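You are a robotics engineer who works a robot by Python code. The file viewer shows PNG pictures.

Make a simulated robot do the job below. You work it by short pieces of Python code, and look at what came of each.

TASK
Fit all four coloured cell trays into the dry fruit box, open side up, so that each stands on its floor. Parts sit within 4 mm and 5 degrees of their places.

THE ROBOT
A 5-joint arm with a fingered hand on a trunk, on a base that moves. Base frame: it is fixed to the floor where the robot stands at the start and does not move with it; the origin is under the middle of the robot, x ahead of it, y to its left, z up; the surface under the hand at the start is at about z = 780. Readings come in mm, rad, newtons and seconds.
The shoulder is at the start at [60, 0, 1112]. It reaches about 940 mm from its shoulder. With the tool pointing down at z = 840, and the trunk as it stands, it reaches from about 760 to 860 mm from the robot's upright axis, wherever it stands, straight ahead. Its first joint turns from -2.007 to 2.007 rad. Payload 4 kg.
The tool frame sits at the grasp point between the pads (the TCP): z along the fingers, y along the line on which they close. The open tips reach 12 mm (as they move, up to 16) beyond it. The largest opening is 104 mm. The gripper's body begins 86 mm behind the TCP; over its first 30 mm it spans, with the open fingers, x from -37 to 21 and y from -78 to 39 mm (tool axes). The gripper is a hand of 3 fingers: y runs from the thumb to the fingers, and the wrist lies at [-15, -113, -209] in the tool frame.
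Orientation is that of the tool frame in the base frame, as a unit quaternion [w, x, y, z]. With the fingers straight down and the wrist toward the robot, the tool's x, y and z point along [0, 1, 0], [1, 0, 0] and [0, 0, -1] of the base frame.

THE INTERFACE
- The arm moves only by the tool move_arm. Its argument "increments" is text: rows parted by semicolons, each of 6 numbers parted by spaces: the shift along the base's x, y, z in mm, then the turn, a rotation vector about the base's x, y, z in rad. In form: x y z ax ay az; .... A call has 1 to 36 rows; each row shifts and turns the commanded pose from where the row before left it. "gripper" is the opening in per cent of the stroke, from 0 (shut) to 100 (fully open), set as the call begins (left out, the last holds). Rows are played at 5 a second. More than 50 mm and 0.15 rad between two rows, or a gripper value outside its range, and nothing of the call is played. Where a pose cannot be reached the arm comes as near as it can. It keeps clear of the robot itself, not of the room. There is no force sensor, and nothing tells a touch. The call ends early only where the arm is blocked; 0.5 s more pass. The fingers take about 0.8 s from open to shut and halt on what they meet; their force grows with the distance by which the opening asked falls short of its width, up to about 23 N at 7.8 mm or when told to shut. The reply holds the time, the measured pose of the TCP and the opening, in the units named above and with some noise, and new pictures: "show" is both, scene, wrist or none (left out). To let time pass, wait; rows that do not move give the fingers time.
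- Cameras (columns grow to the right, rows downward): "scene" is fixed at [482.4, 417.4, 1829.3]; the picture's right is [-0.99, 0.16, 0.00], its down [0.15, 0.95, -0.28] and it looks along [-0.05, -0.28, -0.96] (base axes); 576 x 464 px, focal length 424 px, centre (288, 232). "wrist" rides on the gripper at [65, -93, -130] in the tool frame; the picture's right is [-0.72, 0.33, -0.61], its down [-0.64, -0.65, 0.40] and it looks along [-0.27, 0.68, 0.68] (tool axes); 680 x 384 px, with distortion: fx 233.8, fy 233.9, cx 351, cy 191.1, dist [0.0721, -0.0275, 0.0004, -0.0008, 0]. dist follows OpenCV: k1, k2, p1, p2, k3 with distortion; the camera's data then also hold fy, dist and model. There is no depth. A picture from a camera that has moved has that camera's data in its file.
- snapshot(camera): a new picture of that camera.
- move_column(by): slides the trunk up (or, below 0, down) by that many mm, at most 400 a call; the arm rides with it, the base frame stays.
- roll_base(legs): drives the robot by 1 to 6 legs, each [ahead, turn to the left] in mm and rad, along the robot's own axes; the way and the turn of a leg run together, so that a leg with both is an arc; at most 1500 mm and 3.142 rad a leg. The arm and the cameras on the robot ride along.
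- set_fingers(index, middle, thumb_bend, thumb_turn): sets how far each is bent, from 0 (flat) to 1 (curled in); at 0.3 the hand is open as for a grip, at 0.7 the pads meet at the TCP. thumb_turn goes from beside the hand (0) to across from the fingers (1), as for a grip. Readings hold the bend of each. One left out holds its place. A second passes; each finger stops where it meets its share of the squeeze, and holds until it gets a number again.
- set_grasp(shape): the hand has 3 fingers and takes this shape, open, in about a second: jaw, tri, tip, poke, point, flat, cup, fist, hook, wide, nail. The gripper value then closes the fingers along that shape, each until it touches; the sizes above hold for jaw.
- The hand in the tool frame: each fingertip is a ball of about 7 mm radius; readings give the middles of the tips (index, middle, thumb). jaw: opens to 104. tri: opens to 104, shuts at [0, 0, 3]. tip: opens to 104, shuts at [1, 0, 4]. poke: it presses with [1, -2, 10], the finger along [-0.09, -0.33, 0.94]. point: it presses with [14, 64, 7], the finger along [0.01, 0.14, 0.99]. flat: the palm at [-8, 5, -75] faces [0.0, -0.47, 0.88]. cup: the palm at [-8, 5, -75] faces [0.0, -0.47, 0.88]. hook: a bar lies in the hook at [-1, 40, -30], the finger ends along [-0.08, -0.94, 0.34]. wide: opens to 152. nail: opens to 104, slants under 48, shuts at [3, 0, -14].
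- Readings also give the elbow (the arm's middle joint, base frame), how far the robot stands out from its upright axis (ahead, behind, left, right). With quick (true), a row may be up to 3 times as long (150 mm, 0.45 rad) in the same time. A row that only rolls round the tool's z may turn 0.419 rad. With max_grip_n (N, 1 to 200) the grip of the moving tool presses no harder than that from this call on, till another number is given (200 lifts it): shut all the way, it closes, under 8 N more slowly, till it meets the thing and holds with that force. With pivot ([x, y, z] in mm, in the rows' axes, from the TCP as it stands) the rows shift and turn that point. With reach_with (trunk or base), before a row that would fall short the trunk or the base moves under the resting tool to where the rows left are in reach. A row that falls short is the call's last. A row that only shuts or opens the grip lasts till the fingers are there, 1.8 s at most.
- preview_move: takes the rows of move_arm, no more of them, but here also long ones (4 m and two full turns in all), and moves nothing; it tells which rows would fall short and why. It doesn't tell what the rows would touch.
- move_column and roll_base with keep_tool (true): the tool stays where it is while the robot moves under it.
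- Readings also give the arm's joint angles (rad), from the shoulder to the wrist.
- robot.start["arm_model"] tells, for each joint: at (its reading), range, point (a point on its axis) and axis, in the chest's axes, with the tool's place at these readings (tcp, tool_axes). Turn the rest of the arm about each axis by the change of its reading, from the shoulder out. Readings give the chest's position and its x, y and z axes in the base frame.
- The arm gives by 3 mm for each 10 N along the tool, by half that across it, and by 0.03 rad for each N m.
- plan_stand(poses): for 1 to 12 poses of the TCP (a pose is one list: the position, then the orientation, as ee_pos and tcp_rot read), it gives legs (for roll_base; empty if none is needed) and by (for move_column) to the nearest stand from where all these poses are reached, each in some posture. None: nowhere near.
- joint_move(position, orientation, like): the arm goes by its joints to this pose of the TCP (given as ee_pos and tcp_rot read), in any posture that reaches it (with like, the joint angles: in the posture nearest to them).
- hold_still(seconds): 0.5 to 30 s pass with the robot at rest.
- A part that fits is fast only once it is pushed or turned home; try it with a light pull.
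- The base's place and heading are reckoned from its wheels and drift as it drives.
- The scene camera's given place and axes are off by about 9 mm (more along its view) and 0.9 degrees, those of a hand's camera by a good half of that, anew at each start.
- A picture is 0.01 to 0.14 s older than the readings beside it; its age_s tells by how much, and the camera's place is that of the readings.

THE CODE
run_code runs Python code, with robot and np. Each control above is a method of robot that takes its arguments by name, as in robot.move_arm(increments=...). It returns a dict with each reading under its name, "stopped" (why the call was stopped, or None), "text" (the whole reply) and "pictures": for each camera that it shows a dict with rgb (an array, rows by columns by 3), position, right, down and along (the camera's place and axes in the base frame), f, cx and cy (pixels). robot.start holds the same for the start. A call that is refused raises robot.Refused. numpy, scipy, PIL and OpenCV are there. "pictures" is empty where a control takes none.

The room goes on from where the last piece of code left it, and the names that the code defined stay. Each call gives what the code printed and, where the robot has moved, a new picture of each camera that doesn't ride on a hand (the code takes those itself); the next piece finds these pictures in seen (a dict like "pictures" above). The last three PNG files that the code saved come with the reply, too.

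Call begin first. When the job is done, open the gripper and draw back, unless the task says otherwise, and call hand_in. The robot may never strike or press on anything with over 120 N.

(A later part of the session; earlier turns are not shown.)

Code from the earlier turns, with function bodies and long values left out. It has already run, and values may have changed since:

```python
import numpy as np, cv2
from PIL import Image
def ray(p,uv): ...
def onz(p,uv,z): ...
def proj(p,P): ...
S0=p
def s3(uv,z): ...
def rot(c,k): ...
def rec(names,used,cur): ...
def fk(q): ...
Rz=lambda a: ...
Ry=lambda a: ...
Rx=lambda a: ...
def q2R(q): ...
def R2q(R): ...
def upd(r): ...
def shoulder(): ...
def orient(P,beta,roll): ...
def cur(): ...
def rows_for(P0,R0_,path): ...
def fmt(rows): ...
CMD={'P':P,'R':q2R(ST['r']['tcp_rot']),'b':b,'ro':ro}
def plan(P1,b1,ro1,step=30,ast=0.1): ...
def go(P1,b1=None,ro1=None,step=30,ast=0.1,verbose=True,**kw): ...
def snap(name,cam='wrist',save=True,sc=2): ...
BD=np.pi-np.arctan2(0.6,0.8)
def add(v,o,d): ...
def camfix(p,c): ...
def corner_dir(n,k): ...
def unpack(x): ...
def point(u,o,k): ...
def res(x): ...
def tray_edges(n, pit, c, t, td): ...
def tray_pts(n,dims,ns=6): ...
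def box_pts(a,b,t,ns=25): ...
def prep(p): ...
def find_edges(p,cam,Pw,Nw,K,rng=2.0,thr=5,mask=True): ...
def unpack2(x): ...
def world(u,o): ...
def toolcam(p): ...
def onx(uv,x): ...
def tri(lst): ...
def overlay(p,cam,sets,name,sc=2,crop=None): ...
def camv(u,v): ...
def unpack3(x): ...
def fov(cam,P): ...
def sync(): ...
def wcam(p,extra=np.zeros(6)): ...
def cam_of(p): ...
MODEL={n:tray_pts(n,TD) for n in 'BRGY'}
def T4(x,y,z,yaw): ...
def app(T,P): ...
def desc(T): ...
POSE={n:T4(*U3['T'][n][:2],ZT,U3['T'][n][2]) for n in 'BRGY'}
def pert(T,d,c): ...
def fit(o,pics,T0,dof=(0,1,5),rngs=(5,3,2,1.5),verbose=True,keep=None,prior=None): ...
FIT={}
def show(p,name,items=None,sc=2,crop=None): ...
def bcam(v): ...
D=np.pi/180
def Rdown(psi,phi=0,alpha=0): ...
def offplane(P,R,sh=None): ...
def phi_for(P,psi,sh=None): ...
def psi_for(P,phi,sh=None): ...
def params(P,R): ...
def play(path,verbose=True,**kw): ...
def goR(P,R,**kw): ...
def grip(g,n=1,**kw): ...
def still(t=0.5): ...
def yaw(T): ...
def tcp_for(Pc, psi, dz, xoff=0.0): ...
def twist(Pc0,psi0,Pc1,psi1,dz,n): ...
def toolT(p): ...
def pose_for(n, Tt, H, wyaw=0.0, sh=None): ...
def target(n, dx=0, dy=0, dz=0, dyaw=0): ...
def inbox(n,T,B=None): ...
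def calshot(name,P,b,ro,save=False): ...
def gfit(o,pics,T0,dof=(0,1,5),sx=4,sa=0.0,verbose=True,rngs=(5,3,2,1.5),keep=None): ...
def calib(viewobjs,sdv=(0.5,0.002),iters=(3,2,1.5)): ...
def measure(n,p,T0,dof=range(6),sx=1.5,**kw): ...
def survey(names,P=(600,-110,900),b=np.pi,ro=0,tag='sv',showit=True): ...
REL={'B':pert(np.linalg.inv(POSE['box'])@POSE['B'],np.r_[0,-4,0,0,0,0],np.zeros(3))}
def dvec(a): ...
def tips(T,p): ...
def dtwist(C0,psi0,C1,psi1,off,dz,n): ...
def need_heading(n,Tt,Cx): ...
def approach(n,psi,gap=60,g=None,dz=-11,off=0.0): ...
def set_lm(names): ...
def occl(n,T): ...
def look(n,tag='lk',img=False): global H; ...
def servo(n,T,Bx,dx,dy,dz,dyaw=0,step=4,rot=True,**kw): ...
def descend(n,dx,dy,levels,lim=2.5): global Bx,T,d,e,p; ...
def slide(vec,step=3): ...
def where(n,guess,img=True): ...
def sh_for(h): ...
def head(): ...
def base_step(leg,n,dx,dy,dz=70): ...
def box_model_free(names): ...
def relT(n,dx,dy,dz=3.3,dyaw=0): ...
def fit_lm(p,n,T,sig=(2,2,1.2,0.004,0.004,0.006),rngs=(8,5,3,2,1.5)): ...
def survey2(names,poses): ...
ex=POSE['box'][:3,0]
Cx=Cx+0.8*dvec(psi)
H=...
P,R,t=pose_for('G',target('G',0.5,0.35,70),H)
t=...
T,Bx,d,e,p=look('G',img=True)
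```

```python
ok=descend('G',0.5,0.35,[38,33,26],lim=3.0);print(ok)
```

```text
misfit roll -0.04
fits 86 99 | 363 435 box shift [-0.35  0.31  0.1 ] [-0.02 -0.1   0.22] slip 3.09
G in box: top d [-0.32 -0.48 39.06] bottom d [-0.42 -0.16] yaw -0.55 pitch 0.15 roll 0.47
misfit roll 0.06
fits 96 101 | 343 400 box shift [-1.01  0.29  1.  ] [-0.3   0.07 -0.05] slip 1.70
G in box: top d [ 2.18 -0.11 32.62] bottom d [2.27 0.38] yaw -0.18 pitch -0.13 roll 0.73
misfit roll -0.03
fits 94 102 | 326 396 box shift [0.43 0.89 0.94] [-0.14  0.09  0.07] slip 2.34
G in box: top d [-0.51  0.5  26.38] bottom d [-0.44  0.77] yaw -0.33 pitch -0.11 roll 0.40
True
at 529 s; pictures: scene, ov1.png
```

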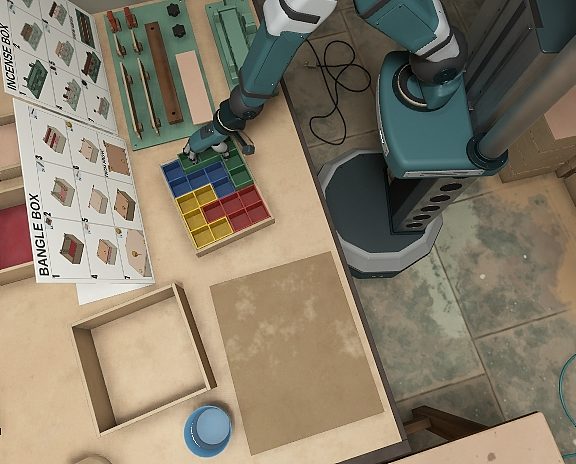

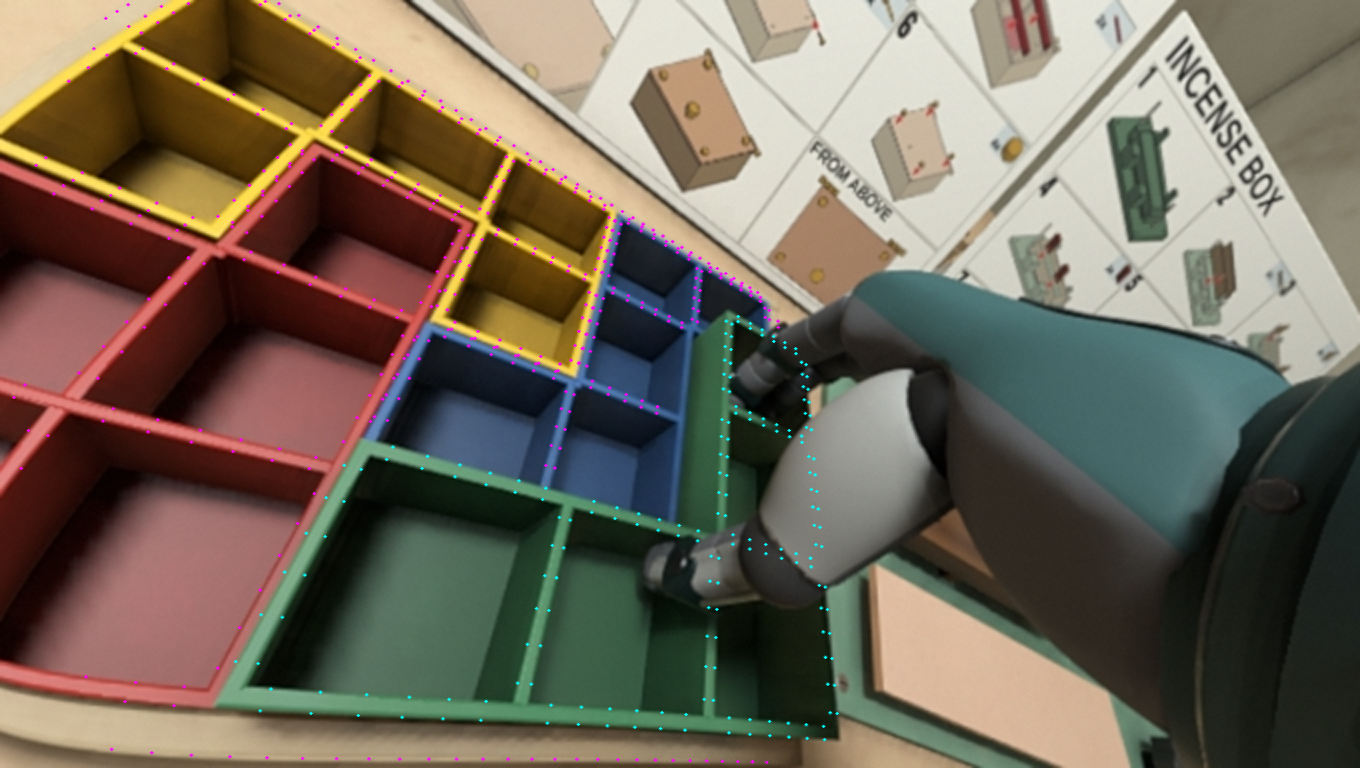

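```python
ok=descend('G',0.1,0.35,[17,8,3.3],lim=3.5);print(ok)
```

```text
misfit roll -0.02
fits 86 101 | 311 380 box shift [1.08 1.17 0.68] [-0.06  0.06  0.11] slip 2.01
G in box: top d [-0.2  -0.03 17.52] bottom d [-0.36 -0.48] yaw -0.10 pitch 0.24 roll -0.68
misfit roll 0.06
fits 51 66 | 305 399 box shift [-0.92 -0.37  2.06] [-0.15  0.27  0.03] slip 2.96
G in box: top d [3.97 0.3  6.08] bottom d [4.48 0.65] yaw 0.03 pitch -0.77 roll 0.54
misfit roll -0.12
fits 49 74 | 317 394 box shift [-2.46 -0.46 -0.13] [-0.15  0.05 -0.29] slip 2.52
G in box: top d [-0.71 -1.78  5.12] bottom d [-1.1  -1.81] yaw 0.35 pitch 0.59 roll -0.04
True
at 535 s; pictures: scene, ov1.png
```

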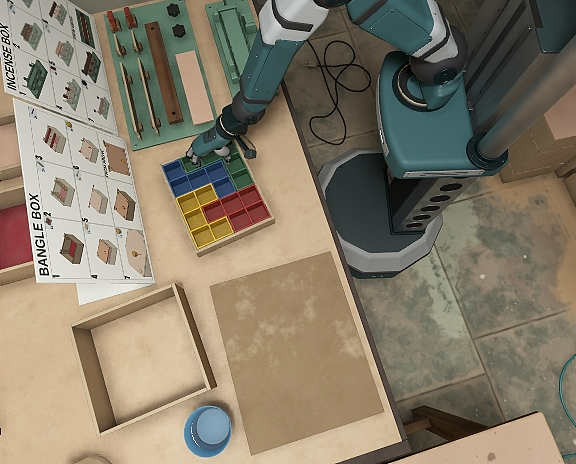

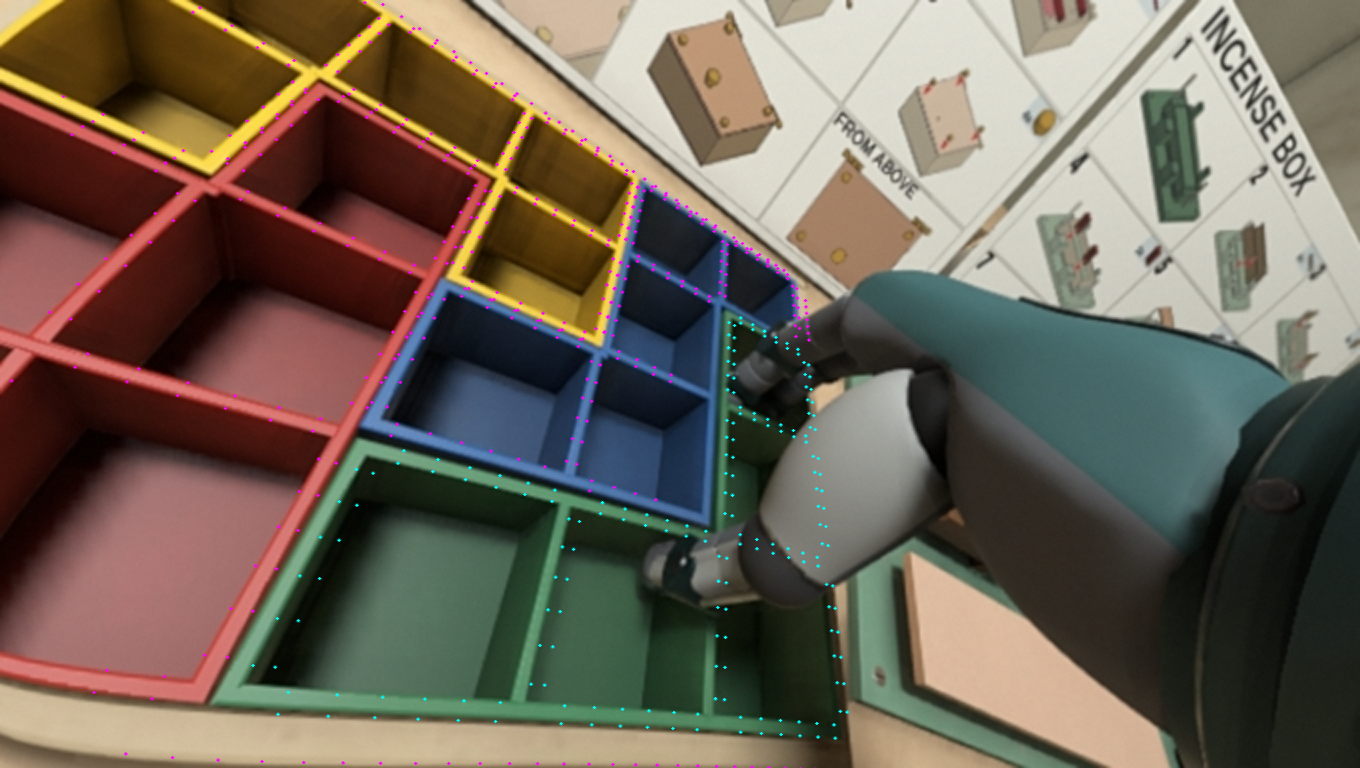

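```python
T=gfit('G',p,Bx@relT('G',-0.5,0.3,3.5),dof=(0,1,2,5),sx=1.5,rngs=(5,3,2,1.5));T=fit('G',p,T,dof=range(6),rngs=(2,1.5));d,e=inbox('G',T,Bx)
show(p,'ov1',{'G':T})
```

```text
G xyz [483.16 -25.05 825.39] yaw -73.47 pitch -0.13 roll -0.09 n 92 inl 63 med 0.24
G xyz [483.71 -24.99 823.93] yaw -73.69 pitch -0.84 roll -0.27 n 95 inl 82 med 0.20
G in box: top d [-0.57  0.8   4.44] bottom d [-0.68  0.33] yaw -0.03 pitch 0.18 roll -0.70
at 535 s; pictures: ov1.png
```

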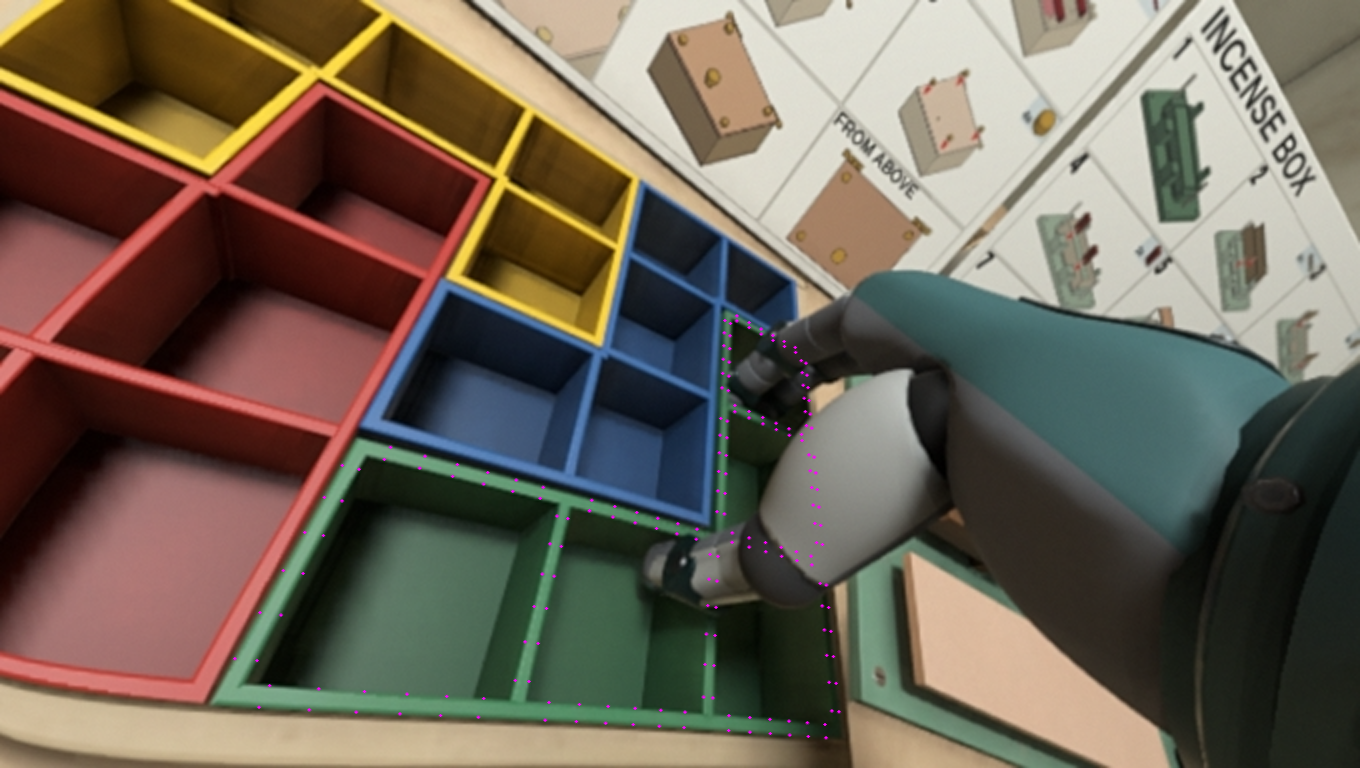

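```python
go(CMD['P']+ex*0.7+[0,0,-1.3],step=2)
grip(76,n=3)
go(CMD['P']+[0,0,50],step=6);grip(25)
REL['G']=relT('G',-0.2,0.4)
MODEL['box']=box_model_free('BYRG')
POSE['box']=T4(Bx[0,3],Bx[1,3]-1,820.8,yaw(Bx))
set_lm('BYRG')
for i,(P,b,ro) in enumerate([([590,-150,930],np.pi,0),([640,-10,940],np.pi,1.3)]):
    go(P,b,ro,verbose=False);still(0.8);p=snap('f%d'%i,save=False)
    B0,dd=fit_lm(p,None,None,sig=(4,4,1.2,0.004,0.004,0.01));print('box',desc(B0),FIT)
    Ts={n:fit(n,p,B0@REL[n],dof=range(6),rngs=(2,1.5),verbose=False) for n in 'BYRG'}
    for n in 'BYRG': inbox(n,Ts[n],B0)
    Image.fromarray(cv2.resize(p['rgb'],None,fx=3,fy=3,interpolation=cv2.INTER_CUBIC)[:,:1560]).save('fin%d.png'%i)
```

```text
t 535.8 at [587.7, -104.6, 815.0] err [ 2.49 -0.2   1.26] [-0.25  0.23  0.18] gap 51.8 q [-0.133, 0.712, 0.0, 2.091, 0.0, -0.314, 0.066] chest [8.7, -120.5, 1112.1]
gap 78.8 [[5.7, 46.9, 4.0], [-11.5, 47.6, 3.6], [-0.4, -48.4, 2.5]] [587.7, -104.7, 815.2]
t 539.7 at [585.7, -103.9, 865.7] err [0.49 0.5  1.96] [-0.25  0.23  0.16] gap 78.8 q [-0.133, 0.574, 0.0, 2.119, 0.0, -0.206, 0.068] chest [8.6, -120.4, 1112.1]
gap 25.9 [[6.0, 18.9, 3.8], [-11.0, 20.6, 4.6], [0.4, -19.4, 3.1]] [585.9, -103.9, 865.6]
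box xyz [586.42 -22.06 821.21] yaw 16.39 pitch 0.11 roll -0.23 {'n': 848, 'inl': np.int64(754), 'med': np.float64(0.1961080847133171)}
B in box: top d [1.29 2.08 2.81] bottom d [1.41 2.36] yaw -0.01 pitch -0.17 roll 0.43
Y in box: top d [0.9  1.21 2.61] bottom d [0.81 1.35] yaw 0.11 pitch 0.13 roll 0.22
R in box: top d [-0.33  1.2   3.26] bottom d [-0.43  1.14] yaw 0.25 pitch 0.14 roll -0.09
G in box: top d [-0.73  0.17  3.11] bottom d [-0.72  0.21] yaw 0.01 pitch -0.02 roll 0.05
box xyz [587.15 -21.57 821.39] yaw 16.39 pitch 0.19 roll 0.07 {'n': 492, 'inl': np.int64(423), 'med': np.float64(0.11484655989429829)}
B in box: top d [1.34 2.13 4.52] bottom d [1.13 2.75] yaw -0.13 pitch 0.32 roll 0.92
Y in box: top d [0.58 0.96 2.98] bottom d [0.56 0.8 ] yaw -0.01 pitch 0.03 roll -0.24
R in box: top d [-0.85  1.25  2.64] bottom d [-0.54  1.33] yaw -0.03 pitch -0.46 roll 0.13
G in box: top d [0.61 0.24 4.66] bottom d [2.79 1.69] yaw 0.15 pitch -3.29 roll 2.18
at 548 s; pictures: scene, fin0.png, fin1.png
```

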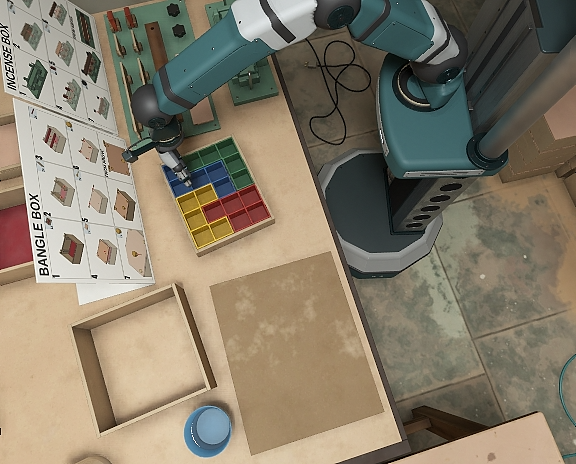

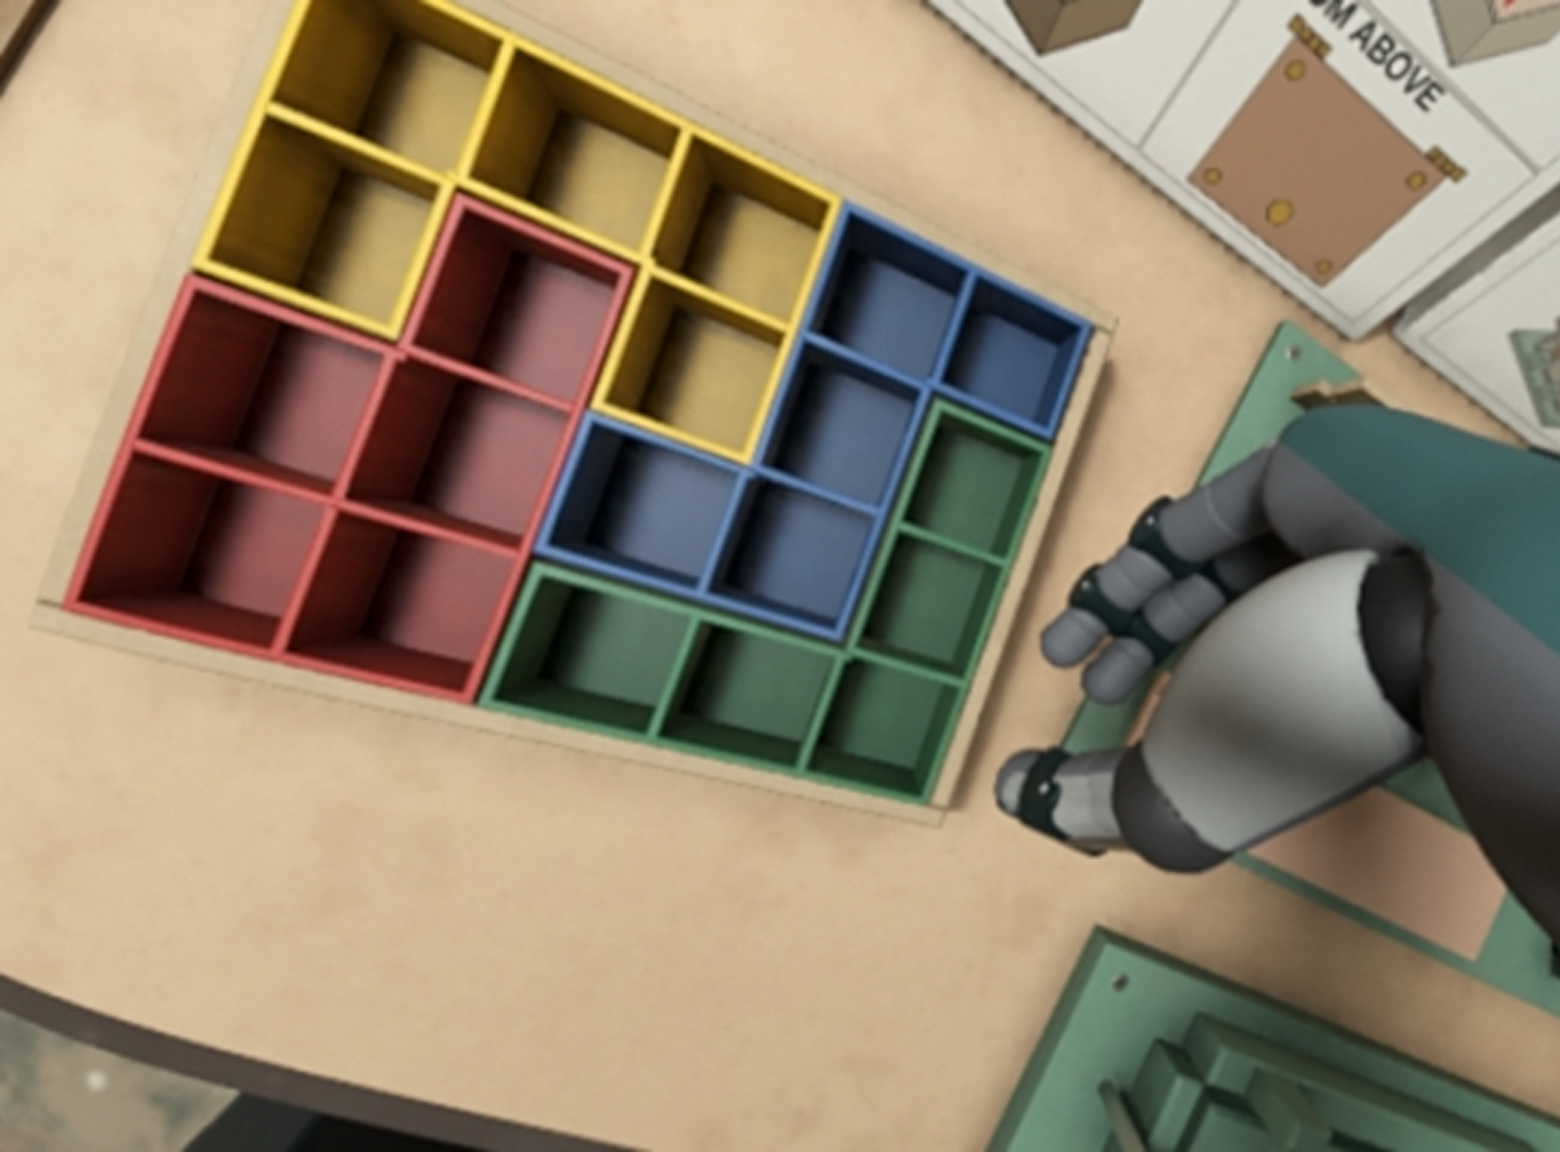

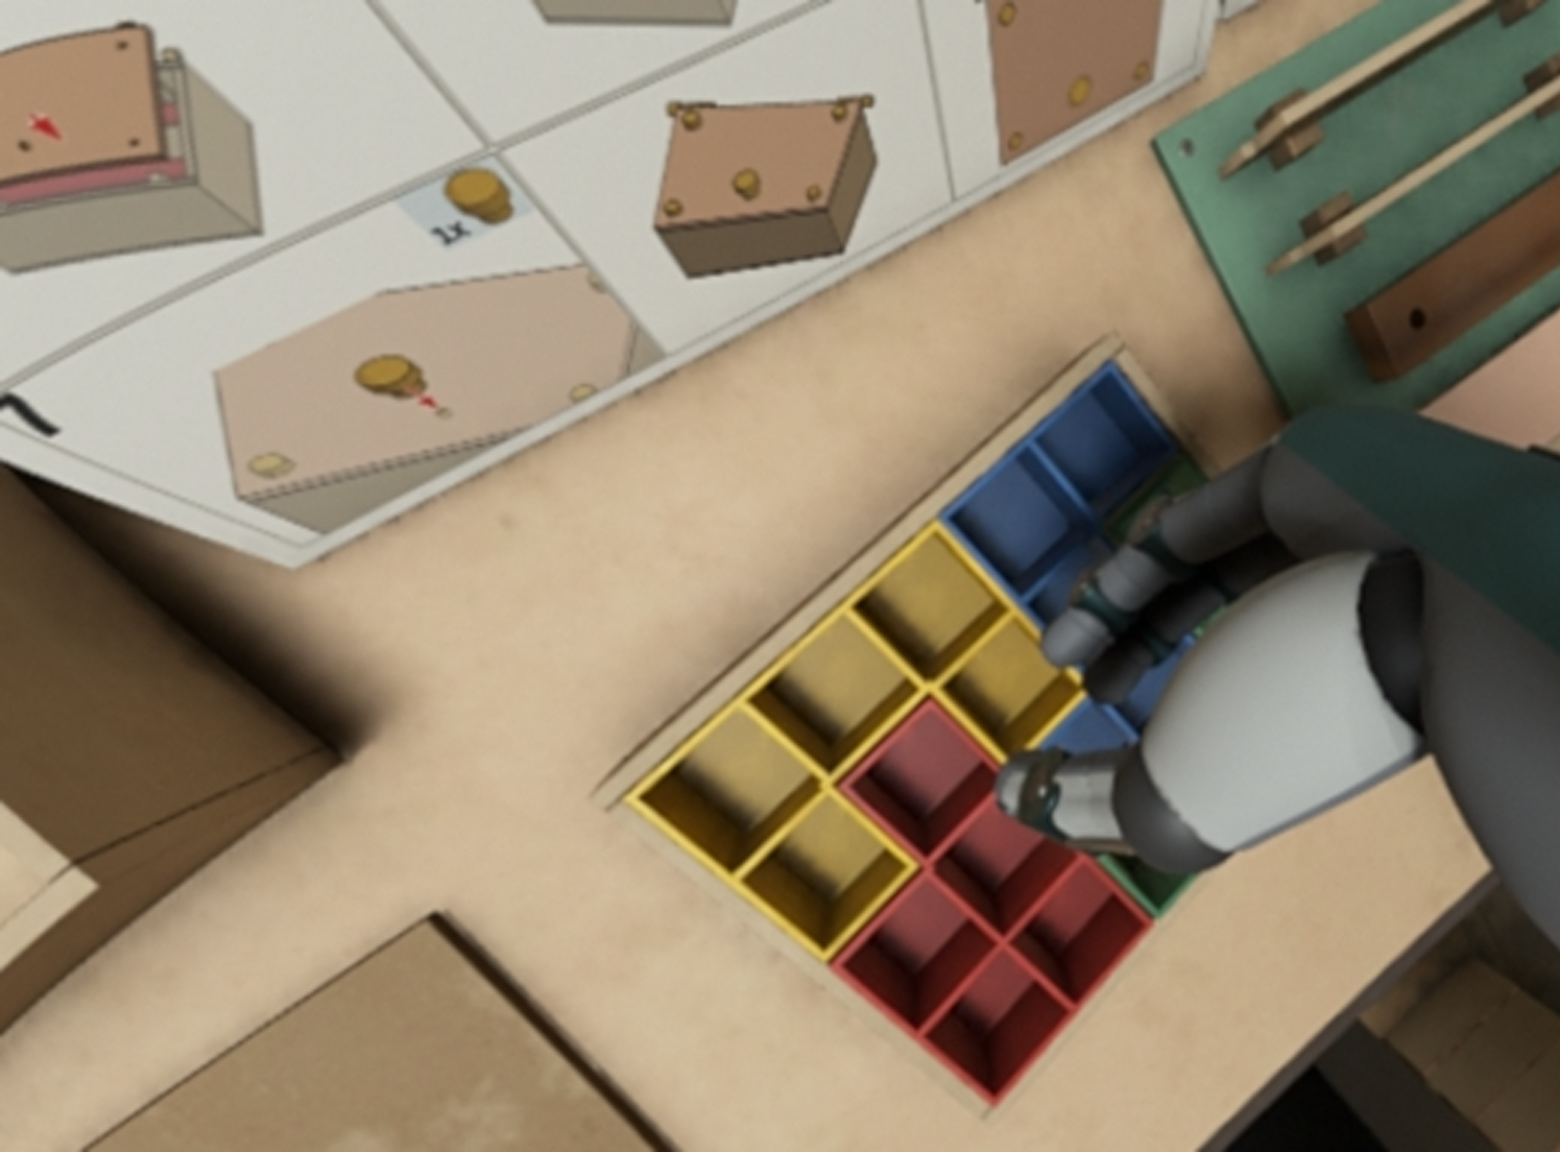

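```python
go([520,-120,1020],np.pi,0,verbose=False);grip(100,n=2)
still(2);p=snap('f3',save=False)
B0,dd=fit_lm(p,None,None,sig=(4,4,1.2,0.004,0.004,0.01),rngs=(5,3,2,1.5,1.5))
for n in 'BYRG': inbox(n,fit(n,p,B0@REL[n],dof=(0,1,2,5),rngs=(1.5,),verbose=False),B0)
go([430,-250,1060],BD,0);still(1)
s1=snap('send',cam='scene',save=False)
dif=np.abs(cv2.GaussianBlur(s1['rgb'],(3,3),0).astype(int)-cv2.GaussianBlur(S0['rgb'],(3,3),0).astype(int)).max(2)
im=np.hstack([s1['rgb'],np.dstack([np.clip(dif*4,0,255).astype(np.uint8)]*3)])
Image.fromarray(im).resize((1728,696),Image.BICUBIC).save('diff.png')
```

```text
gap 96.2 [[5.6, 58.8, 2.6], [-11.2, 59.1, 3.9], [-0.6, -58.8, 2.7]] [520.6, -119.9, 1023.7]
B in box: top d [1.55 2.08 2.77] bottom d [1.55 2.08] yaw 0.06 pitch 0.00 roll -0.00
Y in box: top d [1.   1.03 2.82] bottom d [1.   1.03] yaw 0.07 pitch 0.00 roll -0.00
R in box: top d [-0.57  1.08  3.17] bottom d [-0.57  1.09] yaw 0.08 pitch -0.00 roll 0.00
G in box: top d [-0.95  0.13  3.67] bottom d [-0.95  0.13] yaw -0.00 pitch -0.00 roll 0.00
t 563.2 at [433.0, -249.5, 1059.3] err [ 3.   0.5 -0.7] [0.14 0.01 0.  ] gap 96.2 q [0.241, -0.213, 0.0, 2.423, 0.0, 0.291, 0.002] chest [8.7, -120.5, 1112.1]
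at 565 s; pictures: scene, diff.png
```

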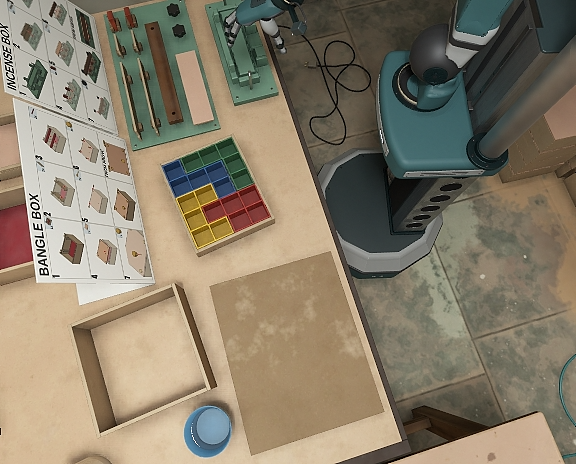

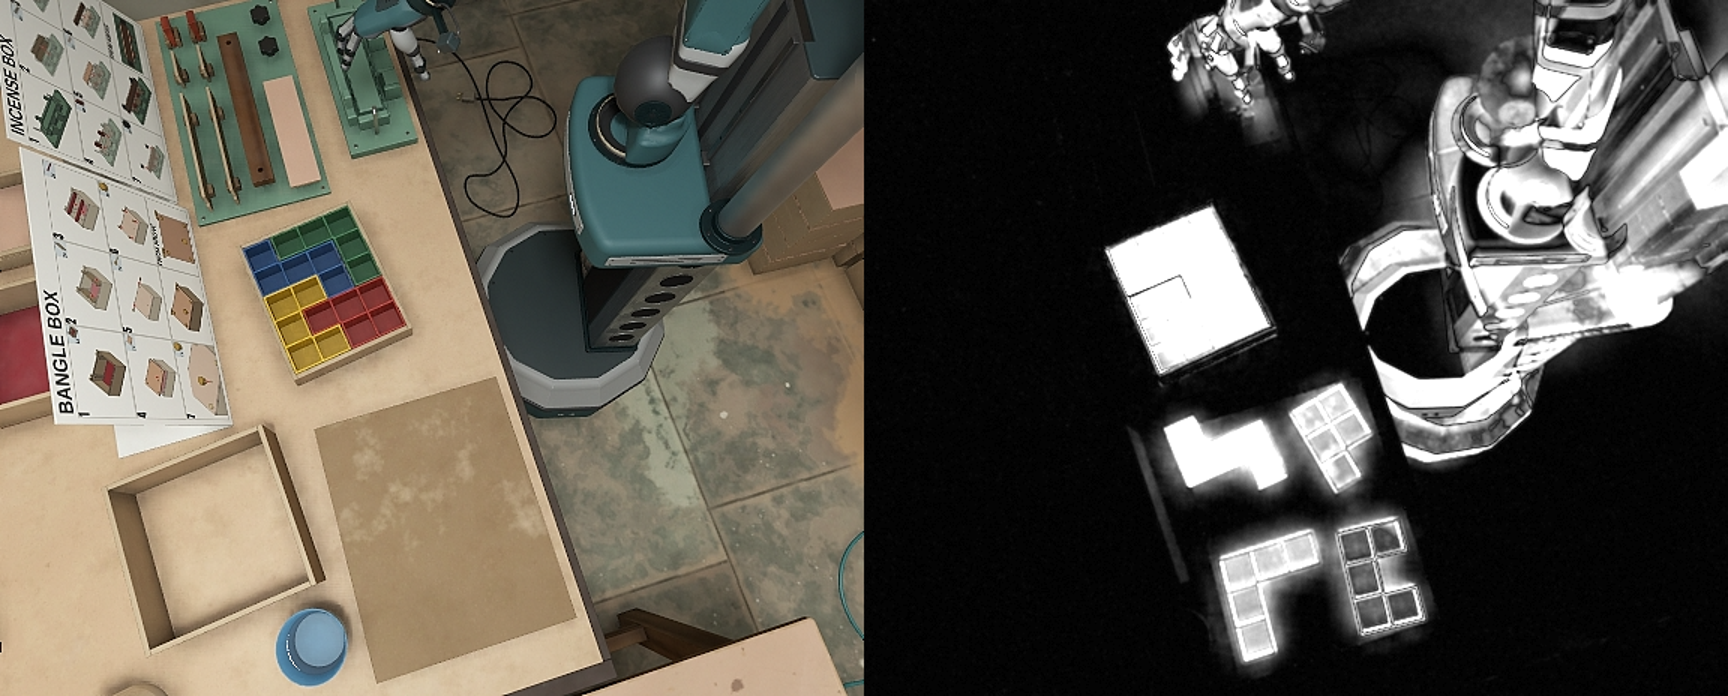

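Request:
hand_in()

```text
Handed in.
```

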